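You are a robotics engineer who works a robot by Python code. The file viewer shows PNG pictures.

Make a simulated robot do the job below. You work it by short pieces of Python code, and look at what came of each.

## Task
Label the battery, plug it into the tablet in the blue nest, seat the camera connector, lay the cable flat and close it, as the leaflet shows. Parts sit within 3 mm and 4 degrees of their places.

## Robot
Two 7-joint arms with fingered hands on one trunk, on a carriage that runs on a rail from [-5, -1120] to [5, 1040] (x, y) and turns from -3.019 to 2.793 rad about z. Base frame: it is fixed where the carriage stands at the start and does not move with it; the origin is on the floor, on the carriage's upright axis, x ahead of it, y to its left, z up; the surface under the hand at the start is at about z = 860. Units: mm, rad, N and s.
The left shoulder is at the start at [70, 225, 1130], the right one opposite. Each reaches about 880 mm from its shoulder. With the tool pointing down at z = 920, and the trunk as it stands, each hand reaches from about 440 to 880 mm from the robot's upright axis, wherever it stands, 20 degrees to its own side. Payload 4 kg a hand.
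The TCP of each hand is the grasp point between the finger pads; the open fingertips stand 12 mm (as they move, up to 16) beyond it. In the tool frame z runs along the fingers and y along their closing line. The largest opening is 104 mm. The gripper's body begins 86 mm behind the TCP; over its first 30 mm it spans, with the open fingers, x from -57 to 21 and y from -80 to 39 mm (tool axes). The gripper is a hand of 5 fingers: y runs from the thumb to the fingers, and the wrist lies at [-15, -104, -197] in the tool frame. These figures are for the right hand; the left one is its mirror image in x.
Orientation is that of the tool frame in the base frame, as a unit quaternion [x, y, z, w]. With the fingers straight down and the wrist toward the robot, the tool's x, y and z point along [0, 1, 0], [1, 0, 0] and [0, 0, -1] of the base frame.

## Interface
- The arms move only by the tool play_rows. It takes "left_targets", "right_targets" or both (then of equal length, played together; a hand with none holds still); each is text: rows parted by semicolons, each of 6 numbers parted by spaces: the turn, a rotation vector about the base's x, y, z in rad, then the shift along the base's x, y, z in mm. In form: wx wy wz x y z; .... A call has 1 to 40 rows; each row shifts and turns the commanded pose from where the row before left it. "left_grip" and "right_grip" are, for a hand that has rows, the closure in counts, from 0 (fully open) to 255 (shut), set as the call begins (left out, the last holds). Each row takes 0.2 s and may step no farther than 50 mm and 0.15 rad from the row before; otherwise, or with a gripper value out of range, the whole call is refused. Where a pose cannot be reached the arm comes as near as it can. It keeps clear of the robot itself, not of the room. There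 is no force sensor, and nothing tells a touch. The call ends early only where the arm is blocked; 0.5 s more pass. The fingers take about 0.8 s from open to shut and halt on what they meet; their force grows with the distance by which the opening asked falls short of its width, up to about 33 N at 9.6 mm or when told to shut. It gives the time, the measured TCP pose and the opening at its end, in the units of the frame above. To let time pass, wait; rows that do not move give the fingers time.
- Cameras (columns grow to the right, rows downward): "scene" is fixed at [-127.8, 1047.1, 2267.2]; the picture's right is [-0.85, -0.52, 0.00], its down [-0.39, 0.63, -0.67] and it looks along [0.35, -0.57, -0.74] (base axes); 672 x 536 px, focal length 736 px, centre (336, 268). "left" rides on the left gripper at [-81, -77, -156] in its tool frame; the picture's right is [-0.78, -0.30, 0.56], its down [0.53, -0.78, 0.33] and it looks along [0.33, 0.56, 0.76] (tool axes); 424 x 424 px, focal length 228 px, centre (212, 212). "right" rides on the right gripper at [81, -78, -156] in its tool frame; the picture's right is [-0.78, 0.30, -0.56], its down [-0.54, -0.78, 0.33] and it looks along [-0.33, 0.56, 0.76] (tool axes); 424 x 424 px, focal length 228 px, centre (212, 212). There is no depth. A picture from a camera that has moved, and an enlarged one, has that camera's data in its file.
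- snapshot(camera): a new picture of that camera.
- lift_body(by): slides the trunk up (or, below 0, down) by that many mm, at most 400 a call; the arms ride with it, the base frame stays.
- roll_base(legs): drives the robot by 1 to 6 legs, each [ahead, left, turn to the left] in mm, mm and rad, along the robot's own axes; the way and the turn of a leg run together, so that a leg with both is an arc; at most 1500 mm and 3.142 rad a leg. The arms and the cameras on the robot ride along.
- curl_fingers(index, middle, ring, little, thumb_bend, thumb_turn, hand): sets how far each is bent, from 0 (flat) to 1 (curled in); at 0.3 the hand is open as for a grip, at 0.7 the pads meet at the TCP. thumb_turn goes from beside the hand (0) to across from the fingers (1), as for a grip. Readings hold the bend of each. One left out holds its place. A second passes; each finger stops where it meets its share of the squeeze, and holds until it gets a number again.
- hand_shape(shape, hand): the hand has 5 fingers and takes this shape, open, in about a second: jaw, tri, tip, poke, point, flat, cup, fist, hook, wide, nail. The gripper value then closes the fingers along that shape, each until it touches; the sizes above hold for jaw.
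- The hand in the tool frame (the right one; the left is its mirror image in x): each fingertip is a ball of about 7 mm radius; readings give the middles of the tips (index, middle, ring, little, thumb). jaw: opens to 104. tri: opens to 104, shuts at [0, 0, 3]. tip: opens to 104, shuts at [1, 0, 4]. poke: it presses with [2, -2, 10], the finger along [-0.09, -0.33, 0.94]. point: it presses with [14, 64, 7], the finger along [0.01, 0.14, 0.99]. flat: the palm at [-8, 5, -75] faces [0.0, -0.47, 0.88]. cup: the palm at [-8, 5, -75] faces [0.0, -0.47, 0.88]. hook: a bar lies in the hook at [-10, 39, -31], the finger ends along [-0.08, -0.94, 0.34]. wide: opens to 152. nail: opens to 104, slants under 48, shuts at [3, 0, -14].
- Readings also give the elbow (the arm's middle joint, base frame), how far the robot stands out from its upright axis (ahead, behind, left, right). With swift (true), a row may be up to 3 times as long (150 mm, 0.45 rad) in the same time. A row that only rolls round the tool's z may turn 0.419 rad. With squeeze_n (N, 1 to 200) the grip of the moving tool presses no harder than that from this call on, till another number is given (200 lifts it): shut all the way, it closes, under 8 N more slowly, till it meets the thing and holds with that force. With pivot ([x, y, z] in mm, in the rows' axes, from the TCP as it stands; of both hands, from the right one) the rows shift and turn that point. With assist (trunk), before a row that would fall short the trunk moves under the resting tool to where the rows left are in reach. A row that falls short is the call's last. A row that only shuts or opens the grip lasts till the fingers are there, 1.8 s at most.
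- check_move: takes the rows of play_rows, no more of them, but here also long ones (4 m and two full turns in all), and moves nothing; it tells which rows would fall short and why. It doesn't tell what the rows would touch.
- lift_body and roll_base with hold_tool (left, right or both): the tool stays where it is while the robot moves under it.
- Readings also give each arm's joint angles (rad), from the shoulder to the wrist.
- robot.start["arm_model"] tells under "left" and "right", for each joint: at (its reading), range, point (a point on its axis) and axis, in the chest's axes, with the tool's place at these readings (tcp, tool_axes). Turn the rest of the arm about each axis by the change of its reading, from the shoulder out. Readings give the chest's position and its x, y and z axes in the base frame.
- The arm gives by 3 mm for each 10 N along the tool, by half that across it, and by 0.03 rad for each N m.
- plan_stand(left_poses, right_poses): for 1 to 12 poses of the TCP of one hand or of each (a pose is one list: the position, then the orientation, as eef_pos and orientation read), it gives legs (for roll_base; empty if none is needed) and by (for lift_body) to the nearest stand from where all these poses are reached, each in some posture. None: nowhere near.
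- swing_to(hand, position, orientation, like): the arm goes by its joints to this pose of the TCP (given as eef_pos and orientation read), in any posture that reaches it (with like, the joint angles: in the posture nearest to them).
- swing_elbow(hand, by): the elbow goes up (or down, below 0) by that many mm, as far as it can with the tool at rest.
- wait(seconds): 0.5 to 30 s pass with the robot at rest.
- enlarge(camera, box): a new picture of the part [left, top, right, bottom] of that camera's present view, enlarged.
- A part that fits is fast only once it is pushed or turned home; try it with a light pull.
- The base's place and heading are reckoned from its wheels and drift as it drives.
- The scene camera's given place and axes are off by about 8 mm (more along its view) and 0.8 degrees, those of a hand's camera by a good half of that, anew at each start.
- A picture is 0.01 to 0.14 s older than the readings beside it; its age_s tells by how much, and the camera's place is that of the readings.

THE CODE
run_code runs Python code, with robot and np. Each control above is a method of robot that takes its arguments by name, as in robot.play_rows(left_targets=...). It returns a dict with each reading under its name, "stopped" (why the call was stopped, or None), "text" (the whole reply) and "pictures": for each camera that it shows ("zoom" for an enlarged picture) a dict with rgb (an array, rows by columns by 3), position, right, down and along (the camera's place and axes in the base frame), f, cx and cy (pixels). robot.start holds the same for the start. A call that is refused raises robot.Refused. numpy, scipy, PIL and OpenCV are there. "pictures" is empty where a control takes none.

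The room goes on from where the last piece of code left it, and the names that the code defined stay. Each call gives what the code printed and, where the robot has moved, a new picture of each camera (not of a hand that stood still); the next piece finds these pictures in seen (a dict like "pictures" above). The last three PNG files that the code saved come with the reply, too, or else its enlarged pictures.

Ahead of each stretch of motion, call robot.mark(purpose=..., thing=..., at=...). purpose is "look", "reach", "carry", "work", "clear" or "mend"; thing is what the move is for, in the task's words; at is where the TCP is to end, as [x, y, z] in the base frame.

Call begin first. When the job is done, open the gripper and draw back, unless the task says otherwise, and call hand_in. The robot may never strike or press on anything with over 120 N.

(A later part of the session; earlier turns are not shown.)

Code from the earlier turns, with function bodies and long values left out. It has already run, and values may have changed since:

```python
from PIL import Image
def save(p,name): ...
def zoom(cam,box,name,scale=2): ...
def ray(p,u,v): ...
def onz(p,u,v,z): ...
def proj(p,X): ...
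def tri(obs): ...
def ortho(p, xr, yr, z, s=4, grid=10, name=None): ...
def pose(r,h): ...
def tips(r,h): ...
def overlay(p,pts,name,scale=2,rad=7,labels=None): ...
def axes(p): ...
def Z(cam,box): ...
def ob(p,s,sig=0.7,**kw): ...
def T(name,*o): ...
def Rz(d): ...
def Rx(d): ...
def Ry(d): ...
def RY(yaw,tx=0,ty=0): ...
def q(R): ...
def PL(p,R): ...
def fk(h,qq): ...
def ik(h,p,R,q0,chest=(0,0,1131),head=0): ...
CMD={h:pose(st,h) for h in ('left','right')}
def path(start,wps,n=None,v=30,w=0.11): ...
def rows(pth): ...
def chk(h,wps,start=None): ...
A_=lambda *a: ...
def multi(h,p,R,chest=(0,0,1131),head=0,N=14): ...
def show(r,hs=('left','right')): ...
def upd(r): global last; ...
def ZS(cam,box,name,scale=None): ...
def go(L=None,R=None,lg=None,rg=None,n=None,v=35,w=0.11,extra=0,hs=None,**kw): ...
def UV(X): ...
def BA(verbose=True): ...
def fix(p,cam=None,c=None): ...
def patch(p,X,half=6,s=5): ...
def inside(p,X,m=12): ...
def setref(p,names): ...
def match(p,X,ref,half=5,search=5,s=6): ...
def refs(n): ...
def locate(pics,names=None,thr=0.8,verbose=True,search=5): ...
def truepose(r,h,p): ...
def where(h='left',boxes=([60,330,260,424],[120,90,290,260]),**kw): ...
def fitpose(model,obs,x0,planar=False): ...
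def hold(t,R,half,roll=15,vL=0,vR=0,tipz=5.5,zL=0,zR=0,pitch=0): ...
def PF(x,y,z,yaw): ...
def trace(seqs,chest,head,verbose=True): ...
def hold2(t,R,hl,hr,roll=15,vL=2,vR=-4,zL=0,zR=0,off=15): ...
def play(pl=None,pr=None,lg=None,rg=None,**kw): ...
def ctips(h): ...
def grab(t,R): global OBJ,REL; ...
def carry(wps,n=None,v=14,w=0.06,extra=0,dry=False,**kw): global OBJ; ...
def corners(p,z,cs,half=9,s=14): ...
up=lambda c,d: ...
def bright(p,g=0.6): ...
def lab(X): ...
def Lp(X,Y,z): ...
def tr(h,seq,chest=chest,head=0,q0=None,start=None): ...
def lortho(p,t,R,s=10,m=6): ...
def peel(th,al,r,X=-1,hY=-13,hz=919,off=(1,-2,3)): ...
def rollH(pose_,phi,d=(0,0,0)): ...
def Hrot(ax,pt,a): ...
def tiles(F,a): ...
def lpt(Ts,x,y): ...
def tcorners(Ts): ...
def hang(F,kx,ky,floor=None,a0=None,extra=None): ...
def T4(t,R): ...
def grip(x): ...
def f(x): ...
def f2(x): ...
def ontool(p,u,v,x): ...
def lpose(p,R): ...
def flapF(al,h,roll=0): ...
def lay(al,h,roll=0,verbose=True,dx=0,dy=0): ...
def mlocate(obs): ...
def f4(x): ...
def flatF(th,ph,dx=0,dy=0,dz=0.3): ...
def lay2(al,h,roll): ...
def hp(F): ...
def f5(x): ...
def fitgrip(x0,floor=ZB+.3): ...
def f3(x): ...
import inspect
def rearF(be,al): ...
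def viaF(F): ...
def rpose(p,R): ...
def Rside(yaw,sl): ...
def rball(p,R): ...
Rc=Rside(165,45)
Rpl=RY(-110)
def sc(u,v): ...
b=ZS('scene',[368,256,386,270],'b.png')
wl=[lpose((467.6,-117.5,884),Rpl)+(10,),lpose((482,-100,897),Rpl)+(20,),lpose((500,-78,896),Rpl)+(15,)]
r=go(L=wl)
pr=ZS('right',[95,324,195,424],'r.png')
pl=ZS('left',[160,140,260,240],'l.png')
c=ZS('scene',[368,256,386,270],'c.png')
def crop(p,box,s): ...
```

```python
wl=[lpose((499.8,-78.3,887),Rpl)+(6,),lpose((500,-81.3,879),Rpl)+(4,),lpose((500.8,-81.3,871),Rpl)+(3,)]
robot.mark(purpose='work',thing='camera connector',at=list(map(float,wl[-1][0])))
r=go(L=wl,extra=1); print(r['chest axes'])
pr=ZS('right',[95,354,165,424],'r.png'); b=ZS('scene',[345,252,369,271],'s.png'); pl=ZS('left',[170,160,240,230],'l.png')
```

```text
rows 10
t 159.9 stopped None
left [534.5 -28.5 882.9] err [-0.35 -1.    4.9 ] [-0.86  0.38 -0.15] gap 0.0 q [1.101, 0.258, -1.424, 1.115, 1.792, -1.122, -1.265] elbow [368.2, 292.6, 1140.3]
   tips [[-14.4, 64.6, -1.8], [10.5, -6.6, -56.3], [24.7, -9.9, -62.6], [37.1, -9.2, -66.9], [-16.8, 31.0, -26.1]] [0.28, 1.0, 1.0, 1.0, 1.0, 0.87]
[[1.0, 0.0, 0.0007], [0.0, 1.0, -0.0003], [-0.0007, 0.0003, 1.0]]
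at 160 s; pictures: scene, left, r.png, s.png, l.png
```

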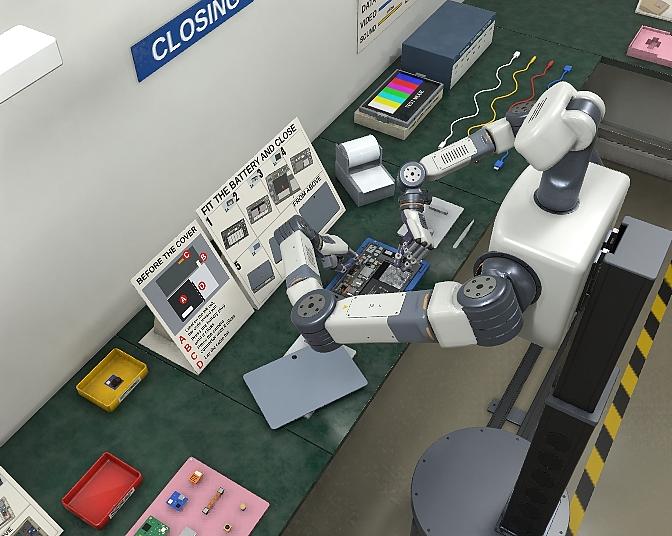

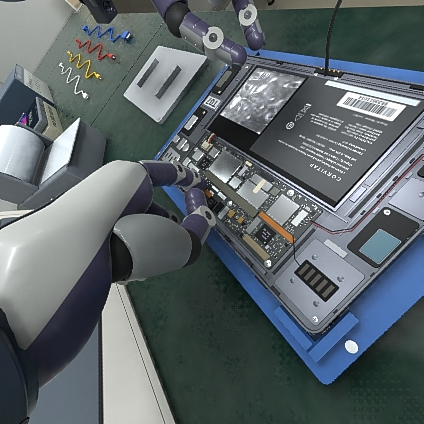

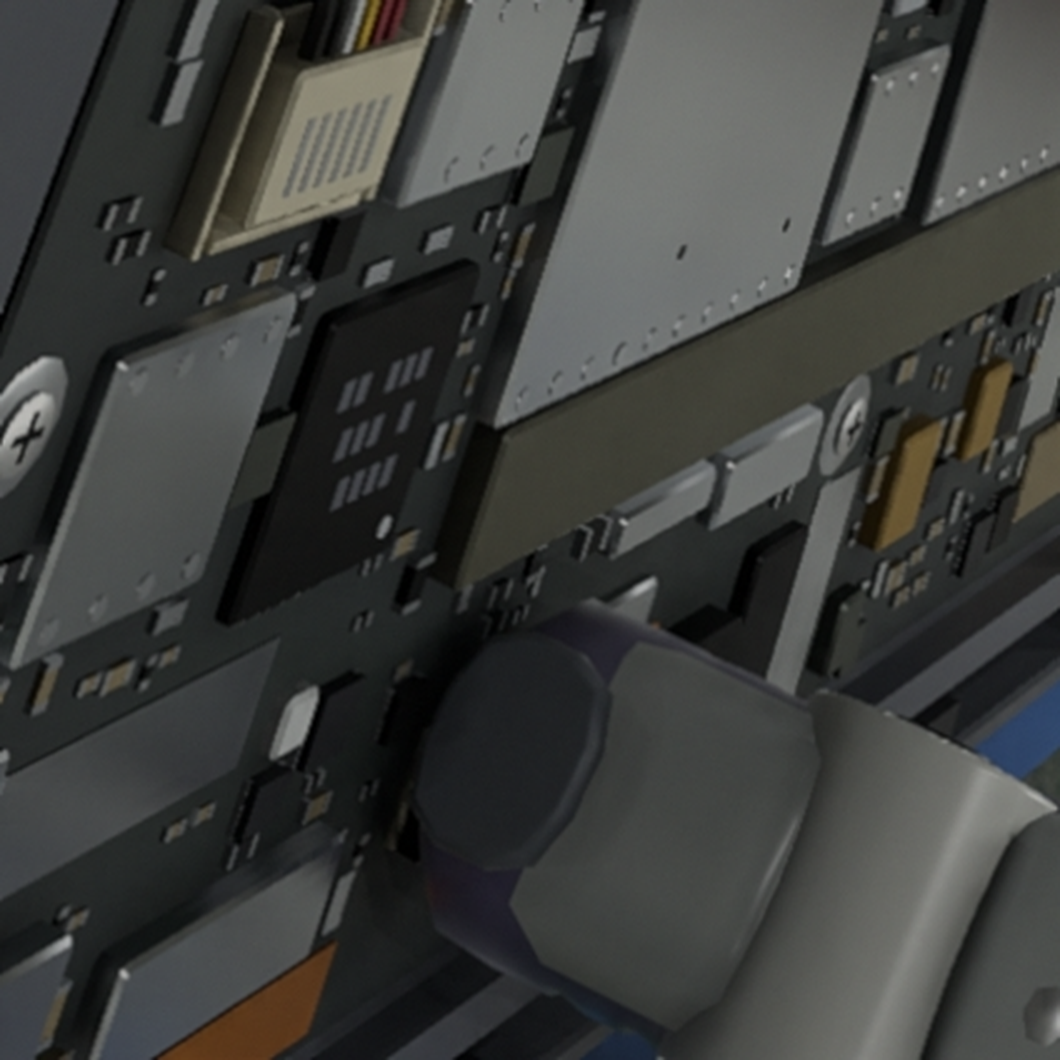

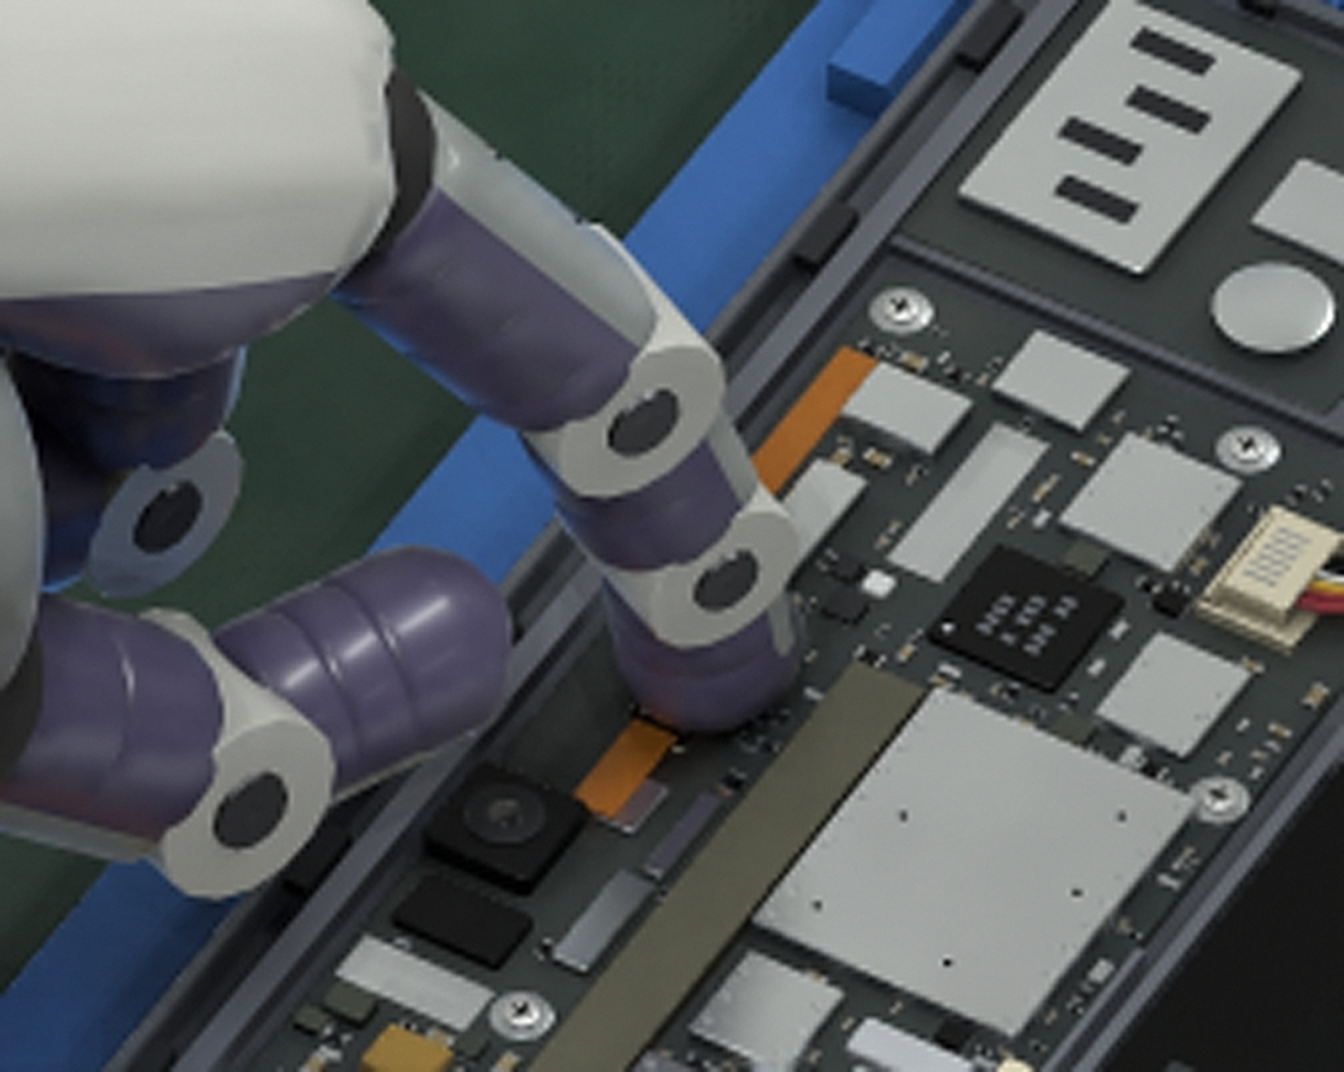

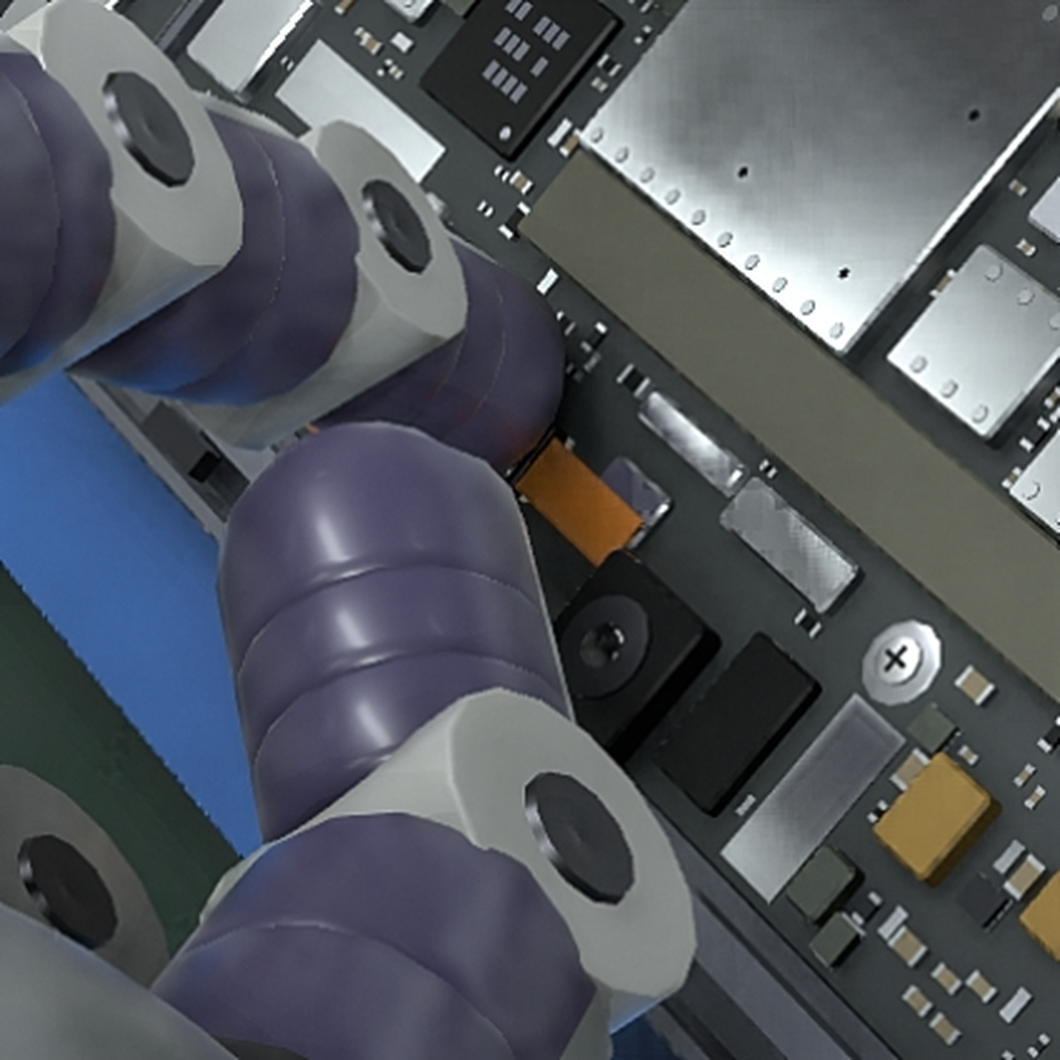

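```python
wl=[lpose((500.8,-81.3,884),Rpl)+(10,),lpose((498,-55,915),Rpl)+(25,)]
robot.mark(purpose='clear',thing='camera connector',at=list(map(float,wl[-1][0])))
r=go(L=wl)
pr=ZS('right',[95,354,165,424],'r.png'); c=ZS('scene',[345,252,369,271],'s.png'); pl=ZS('left',[160,130,250,220],'l.png')
```

```text
rows 5
t 161.4 stopped None
left [531.   -1.7 921.6] err [-1.05 -0.5  -0.4 ] [-0.11  0.02 -0.15] gap 95.9 q [1.161, 0.36, -1.426, 1.262, 1.806, -1.154, -1.19] elbow [370.5, 325.7, 1166.5]
   tips [[-13.3, 62.2, 0.2], [10.5, -6.6, -56.3], [24.7, -9.9, -62.6], [37.1, -9.2, -66.9], [-16.8, 31.0, -26.1]] [0.29, 1.0, 1.0, 1.0, 1.0, 0.87]
at 161 s; pictures: scene, left, r.png, s.png, l.png
```

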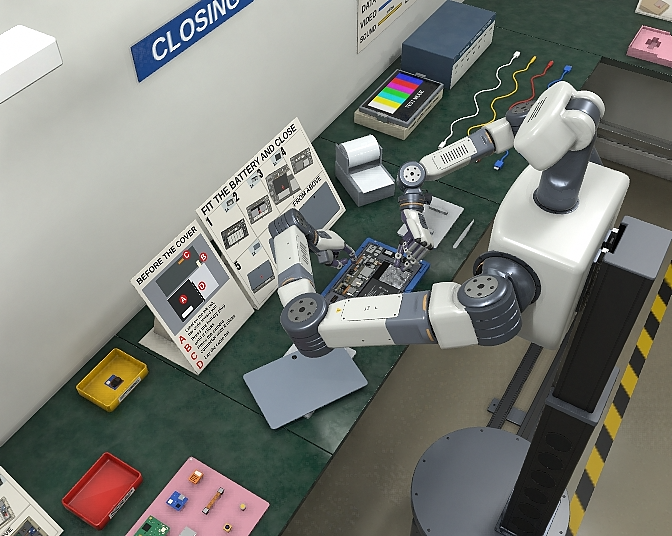

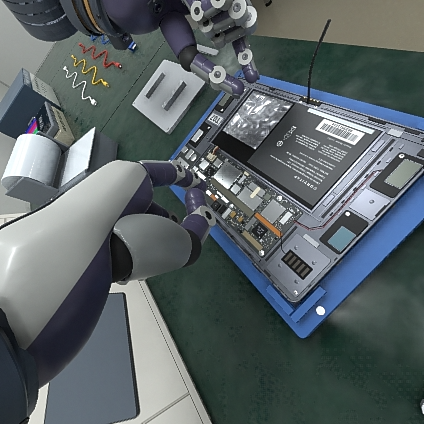

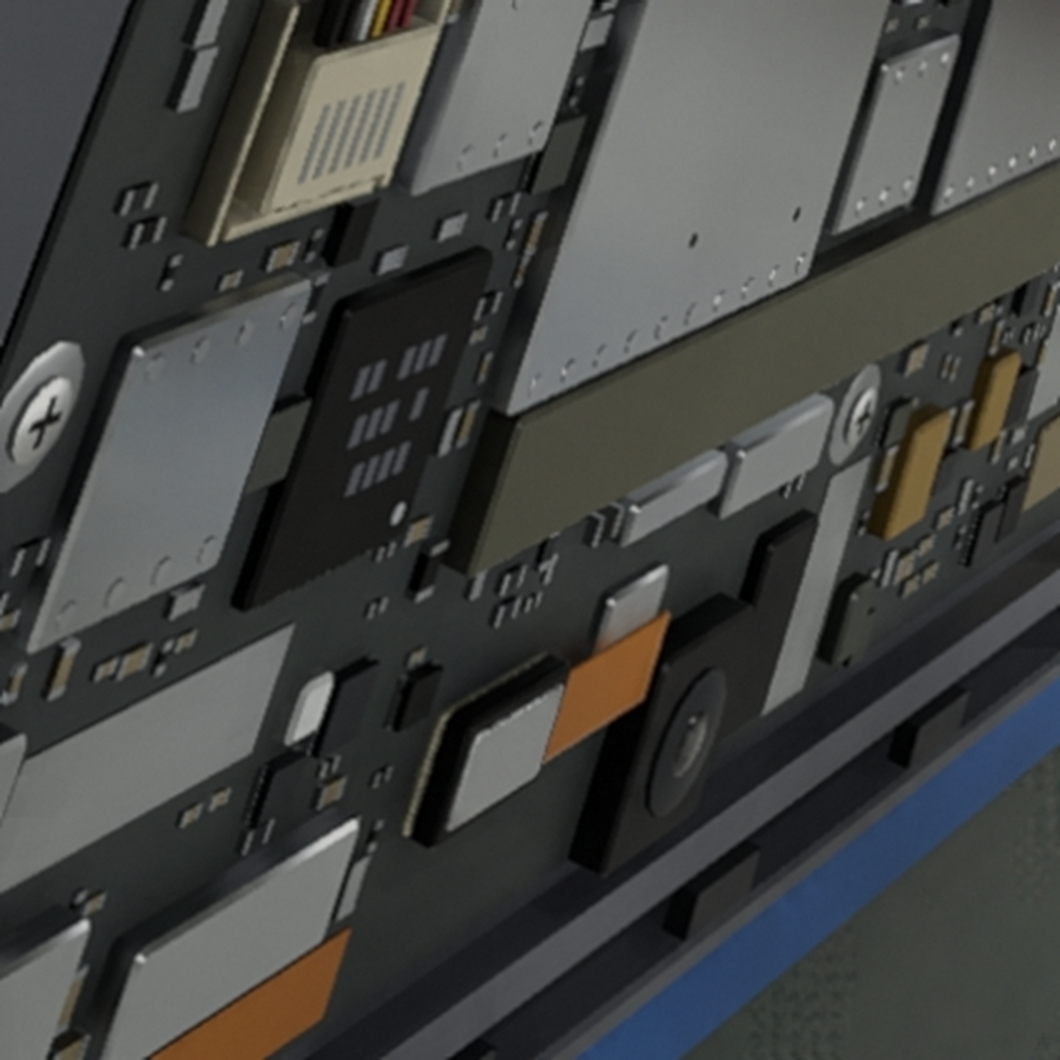

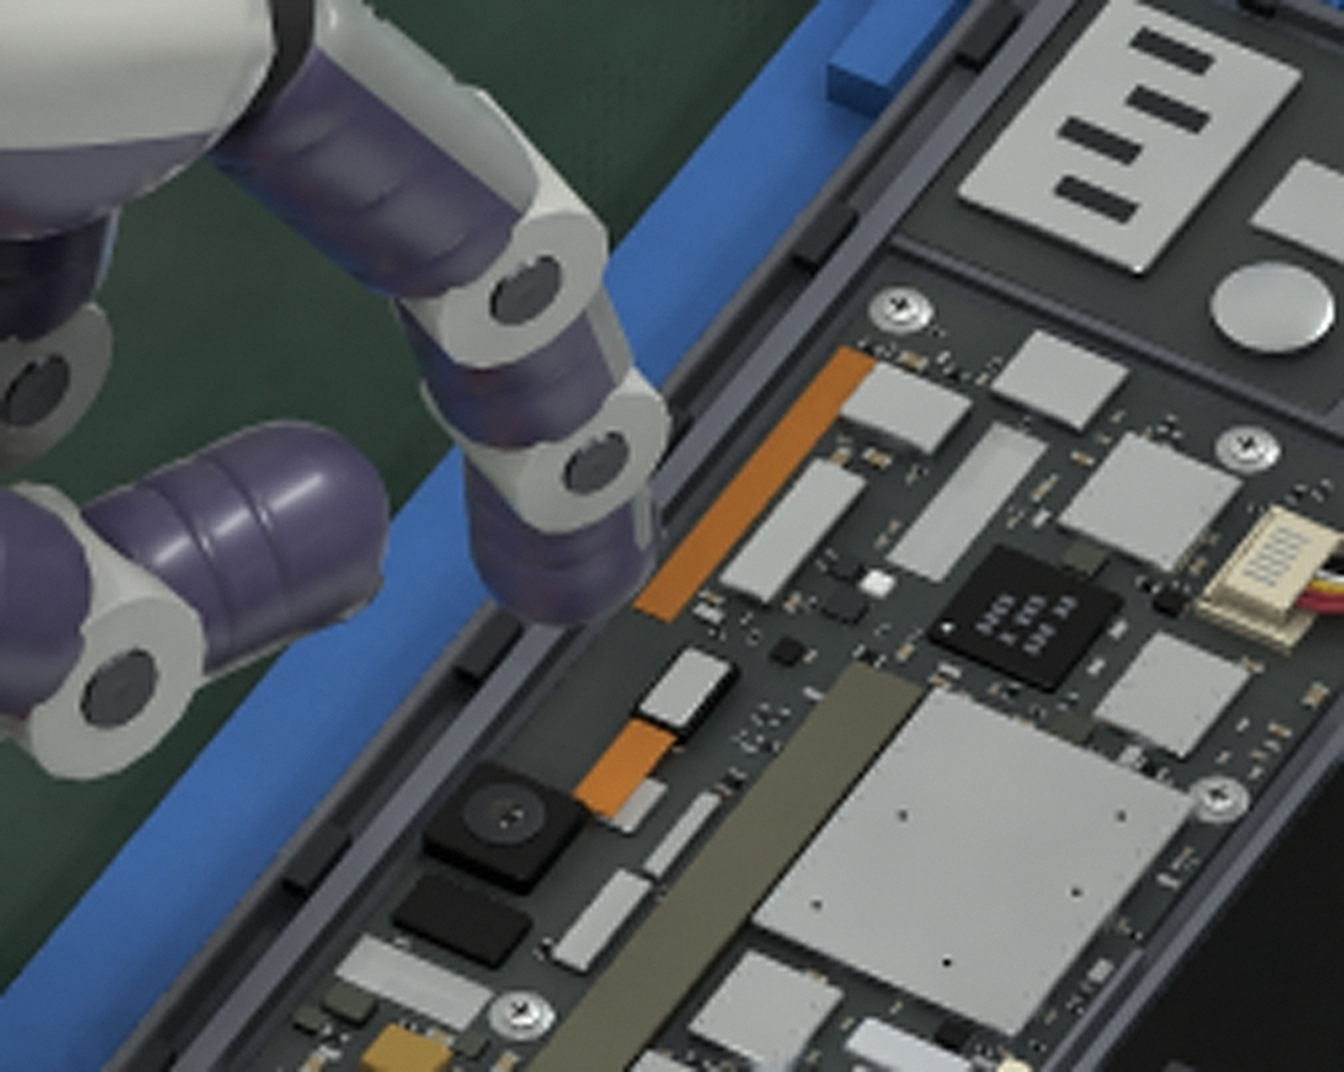

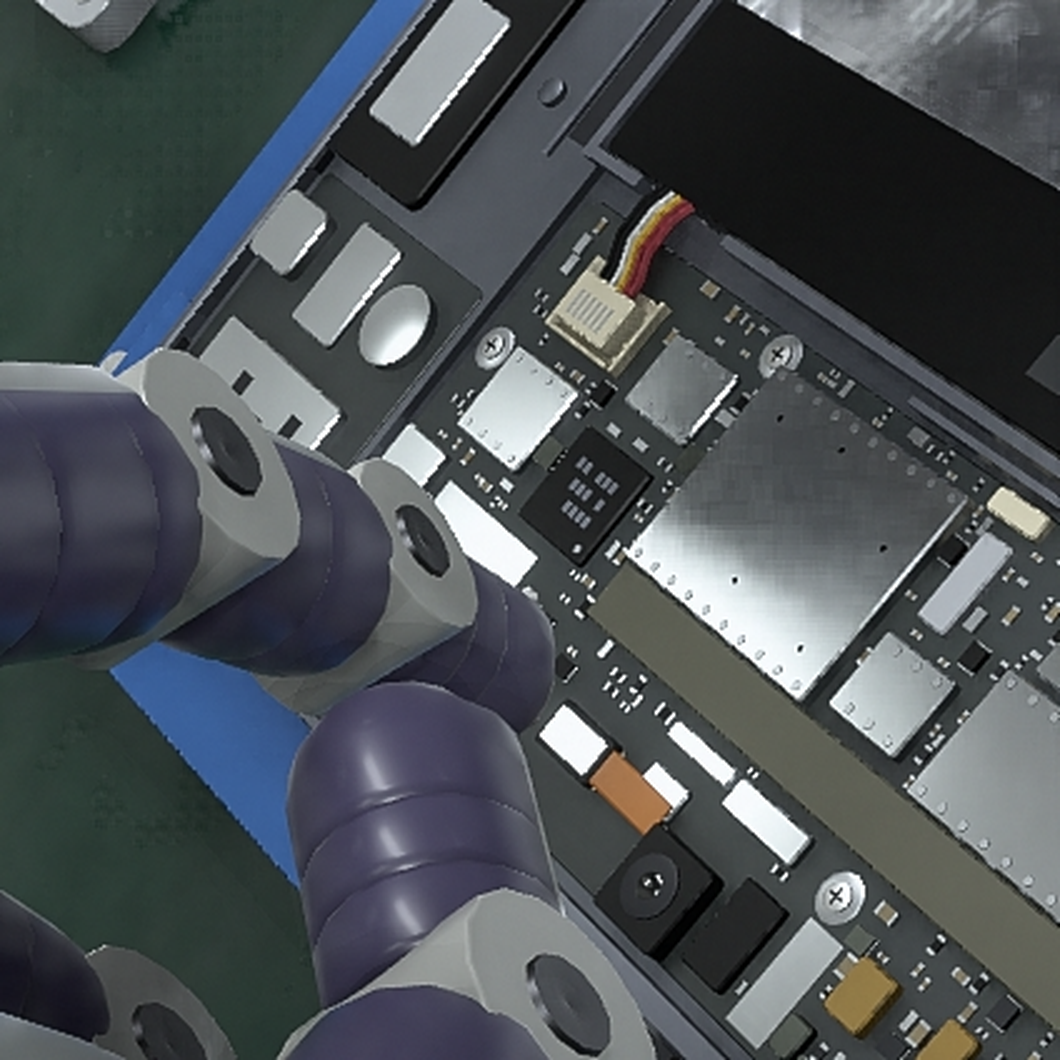

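```python
cv0=ZS('scene',[232,330,382,450],'s.png'); cv1=ZS('scene',[262,395,322,443],'s1.png'); cv2_=ZS('scene',[325,355,385,403],'s2.png')
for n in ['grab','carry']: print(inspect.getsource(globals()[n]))
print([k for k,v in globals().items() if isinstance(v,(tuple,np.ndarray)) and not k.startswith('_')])
```

```text
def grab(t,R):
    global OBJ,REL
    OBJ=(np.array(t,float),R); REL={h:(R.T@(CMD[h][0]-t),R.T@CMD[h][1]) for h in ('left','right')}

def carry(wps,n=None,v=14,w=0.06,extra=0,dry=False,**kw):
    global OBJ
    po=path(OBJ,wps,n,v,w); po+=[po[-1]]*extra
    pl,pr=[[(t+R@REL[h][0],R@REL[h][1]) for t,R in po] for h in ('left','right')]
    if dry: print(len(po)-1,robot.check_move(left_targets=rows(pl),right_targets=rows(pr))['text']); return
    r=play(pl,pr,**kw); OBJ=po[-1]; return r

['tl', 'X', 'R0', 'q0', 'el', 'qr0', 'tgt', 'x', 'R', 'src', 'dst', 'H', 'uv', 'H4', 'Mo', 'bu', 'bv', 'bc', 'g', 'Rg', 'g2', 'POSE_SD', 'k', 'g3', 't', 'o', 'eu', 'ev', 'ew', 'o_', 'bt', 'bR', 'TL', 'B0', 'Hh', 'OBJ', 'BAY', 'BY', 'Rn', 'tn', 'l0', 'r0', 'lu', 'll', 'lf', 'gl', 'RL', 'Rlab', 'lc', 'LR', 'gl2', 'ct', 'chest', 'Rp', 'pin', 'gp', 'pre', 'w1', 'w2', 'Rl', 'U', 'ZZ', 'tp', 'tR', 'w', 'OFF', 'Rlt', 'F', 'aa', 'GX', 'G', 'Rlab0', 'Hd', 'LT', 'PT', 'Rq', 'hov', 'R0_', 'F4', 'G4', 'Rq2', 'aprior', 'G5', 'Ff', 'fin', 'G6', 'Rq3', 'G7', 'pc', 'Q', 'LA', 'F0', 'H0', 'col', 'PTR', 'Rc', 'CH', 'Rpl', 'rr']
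at 161 s; pictures: s.png, s1.png, s2.png
```

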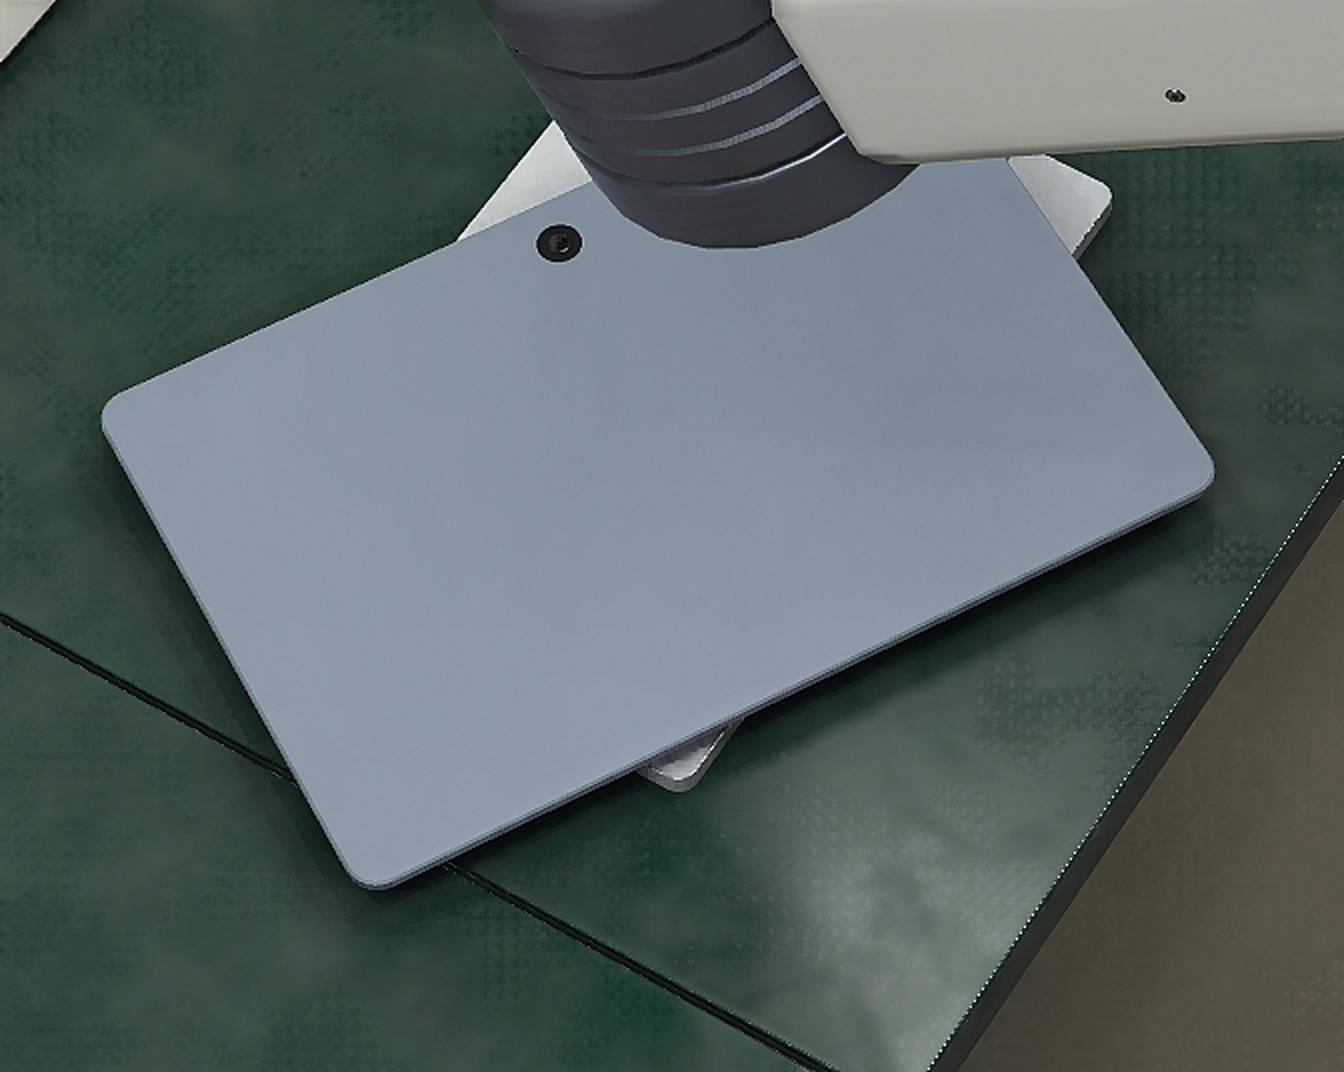

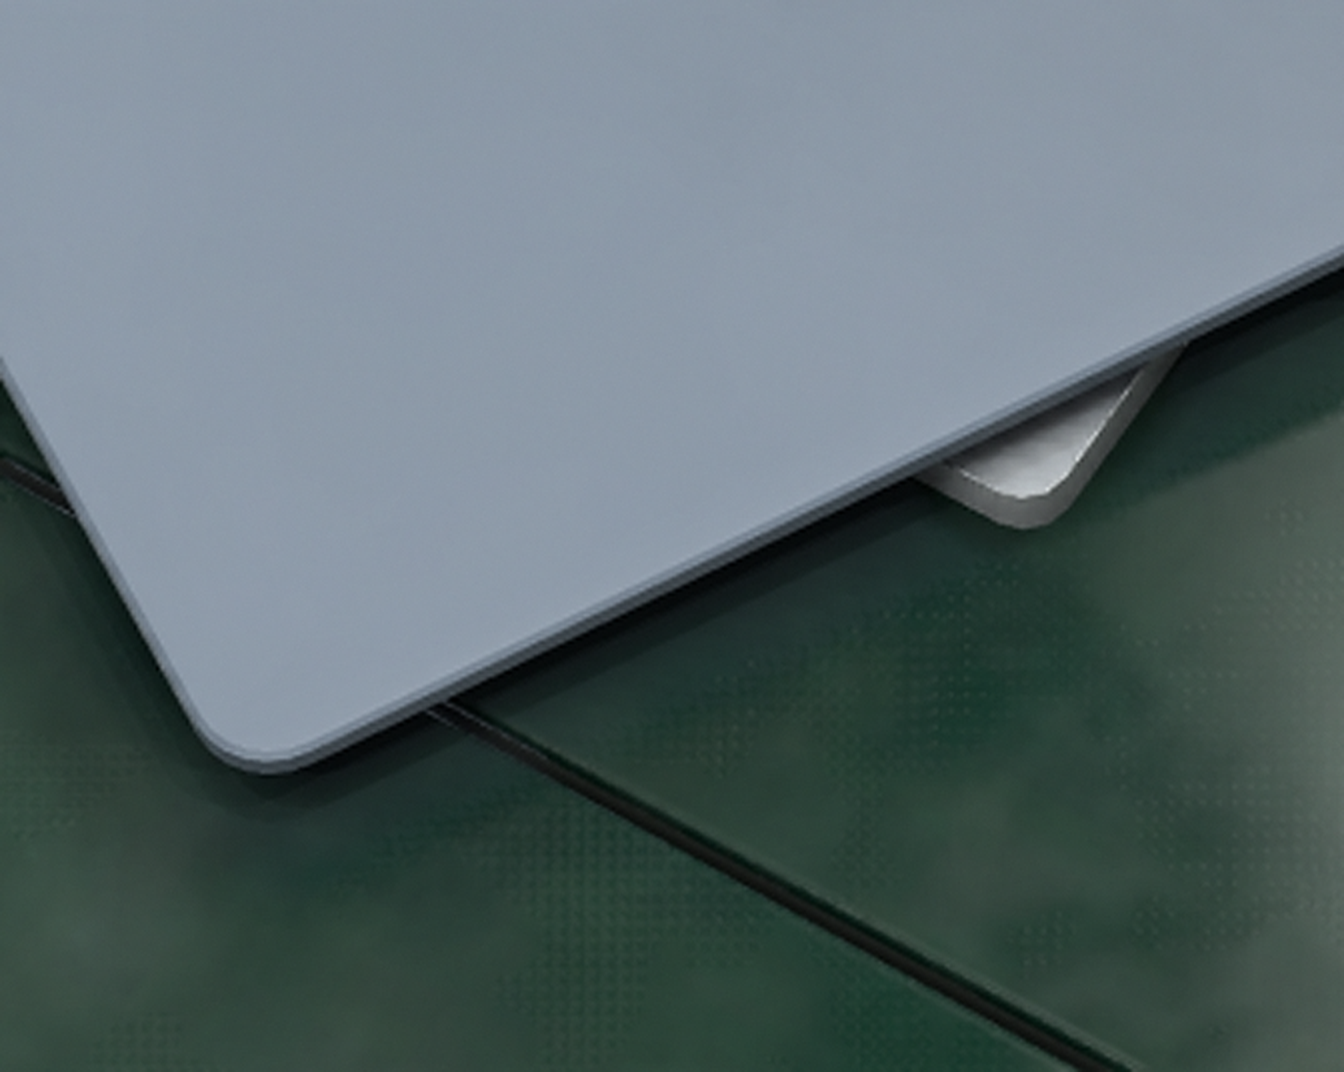

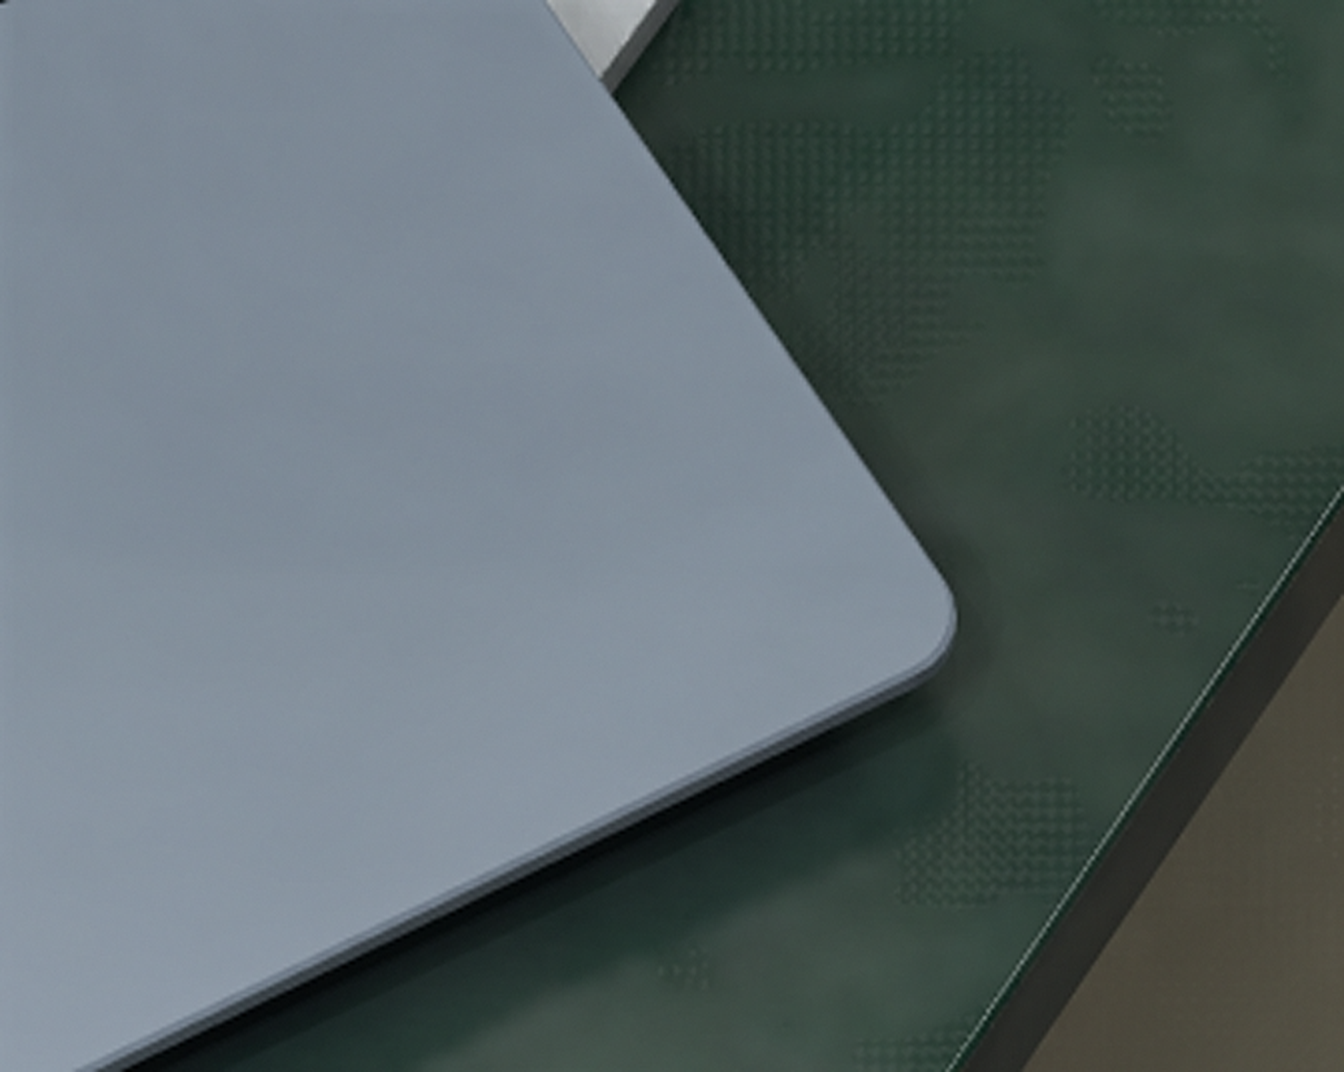

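```python
def arc(phi,y,r=50): a=np.radians(phi); return rball((368+r*np.cos(a),y,879.5+r*np.sin(a)),Rc)
wr=[rball((317,-78,894),Rc)+(14,),rball((317,-62,884),Rc)+(10,)]+[arc(p,y)+(12,) for p,y in [(160,-61),(140,-61),(120,-61),(100,-61),(80,-62),(62,-64.5)]]
print(robot.check_move(right_targets=rows(path(CMD['right'],wr+[arc(30,-69),arc(5,-69)])))['text'])
robot.mark(purpose='reach',thing='cable',at=list(map(float,wr[1][0])))
r=upd(robot.hand_shape(shape='point',hand='right')); show(r,['right'])
print(tips(r,'right')[0])
pl=ZS('left',[210,0,370,160],'l.png'); pr=ZS('right',[150,150,290,290],'r.png')
```

```text
every row is in reach
right fingertips at the last pose, as now bent (base frame): [[479.0, -74.0, 890.0], [473.0, -110.0, 941.0], [477.0, -104.0, 958.0], [480.0, -101.0, 969.0], [498.0, -77.0, 893.0]]
t 163.0 stopped None
right [ 383.4 -101.6  922.7] err [1.83 1.21 1.08] [ 0.08 -0.31  0.01] gap 0.0 q [0.932, 0.934, -1.417, 1.815, 2.133, -1.131, -2.625] elbow [248.8, -486.7, 1162.2]
   tips [[13.4, 65.0, -0.4], [-10.0, -7.8, -52.2], [-24.7, -10.3, -58.2], [-36.3, -10.5, -59.7], [19.6, 34.0, -27.0]] [0.26, 0.96, 0.97, 0.95, 1.0, 0.58]
[318.14 -94.2  913.16]
at 163 s; pictures: scene, right, l.png, r.png
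```

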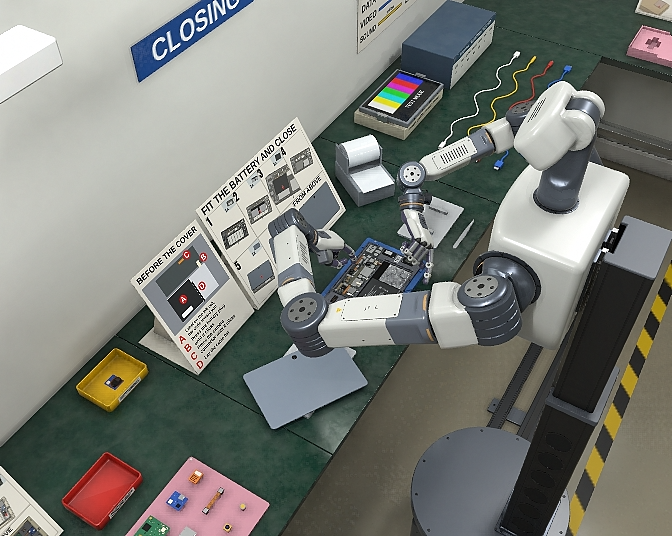

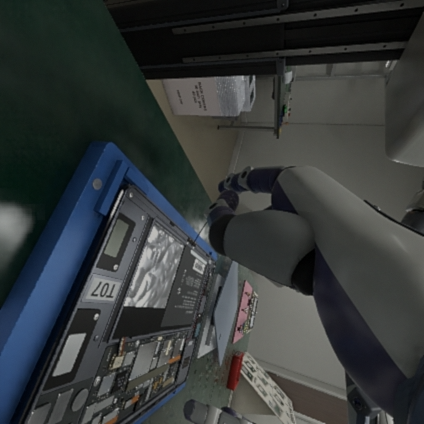

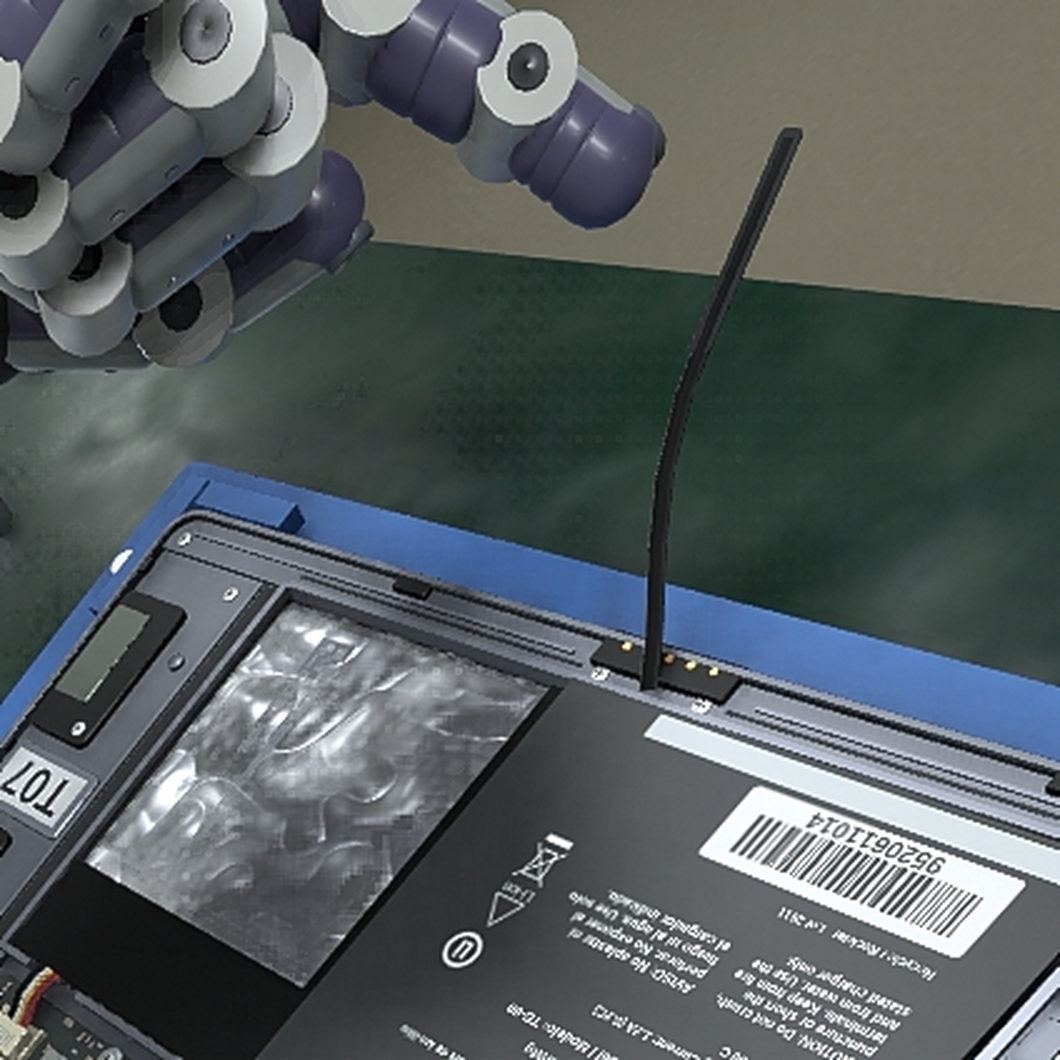

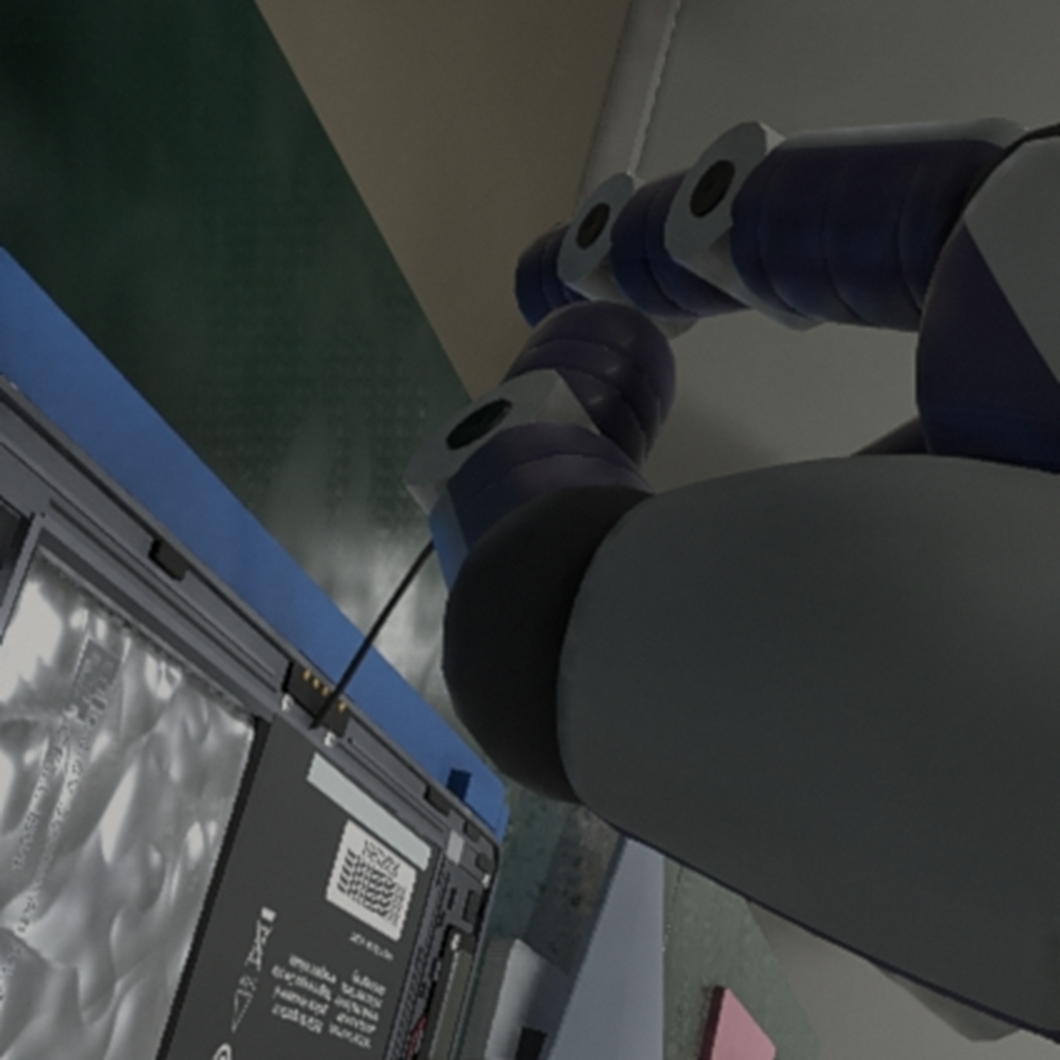

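```python
robot.mark(purpose='work',thing='cable',at=list(map(float,wr[-1][0])))
r=go(R=wr)
pl=ZS('left',[190,0,350,160],'l.png'); pr=ZS('right',[130,130,290,290],'r.png')
```

```text
rows 14
t 166.3 stopped None
right [454.6 -69.9 933.7] err [0.56 1.41 0.44] [ 0.13 -0.2   0.14] gap 0.0 q [1.031, 0.742, -1.407, 1.566, 2.178, -1.225, -2.623] elbow [296.9, -442.1, 1155.5]
   tips [[14.1, 62.5, 0.0], [-11.0, -7.1, -56.8], [-25.4, -10.7, -62.8], [-36.8, -9.7, -67.2], [17.3, 30.6, -26.9]] [0.28, 1.0, 1.0, 1.0, 0.99, 0.87]
at 166 s; pictures: scene, right, l.png, r.png
```

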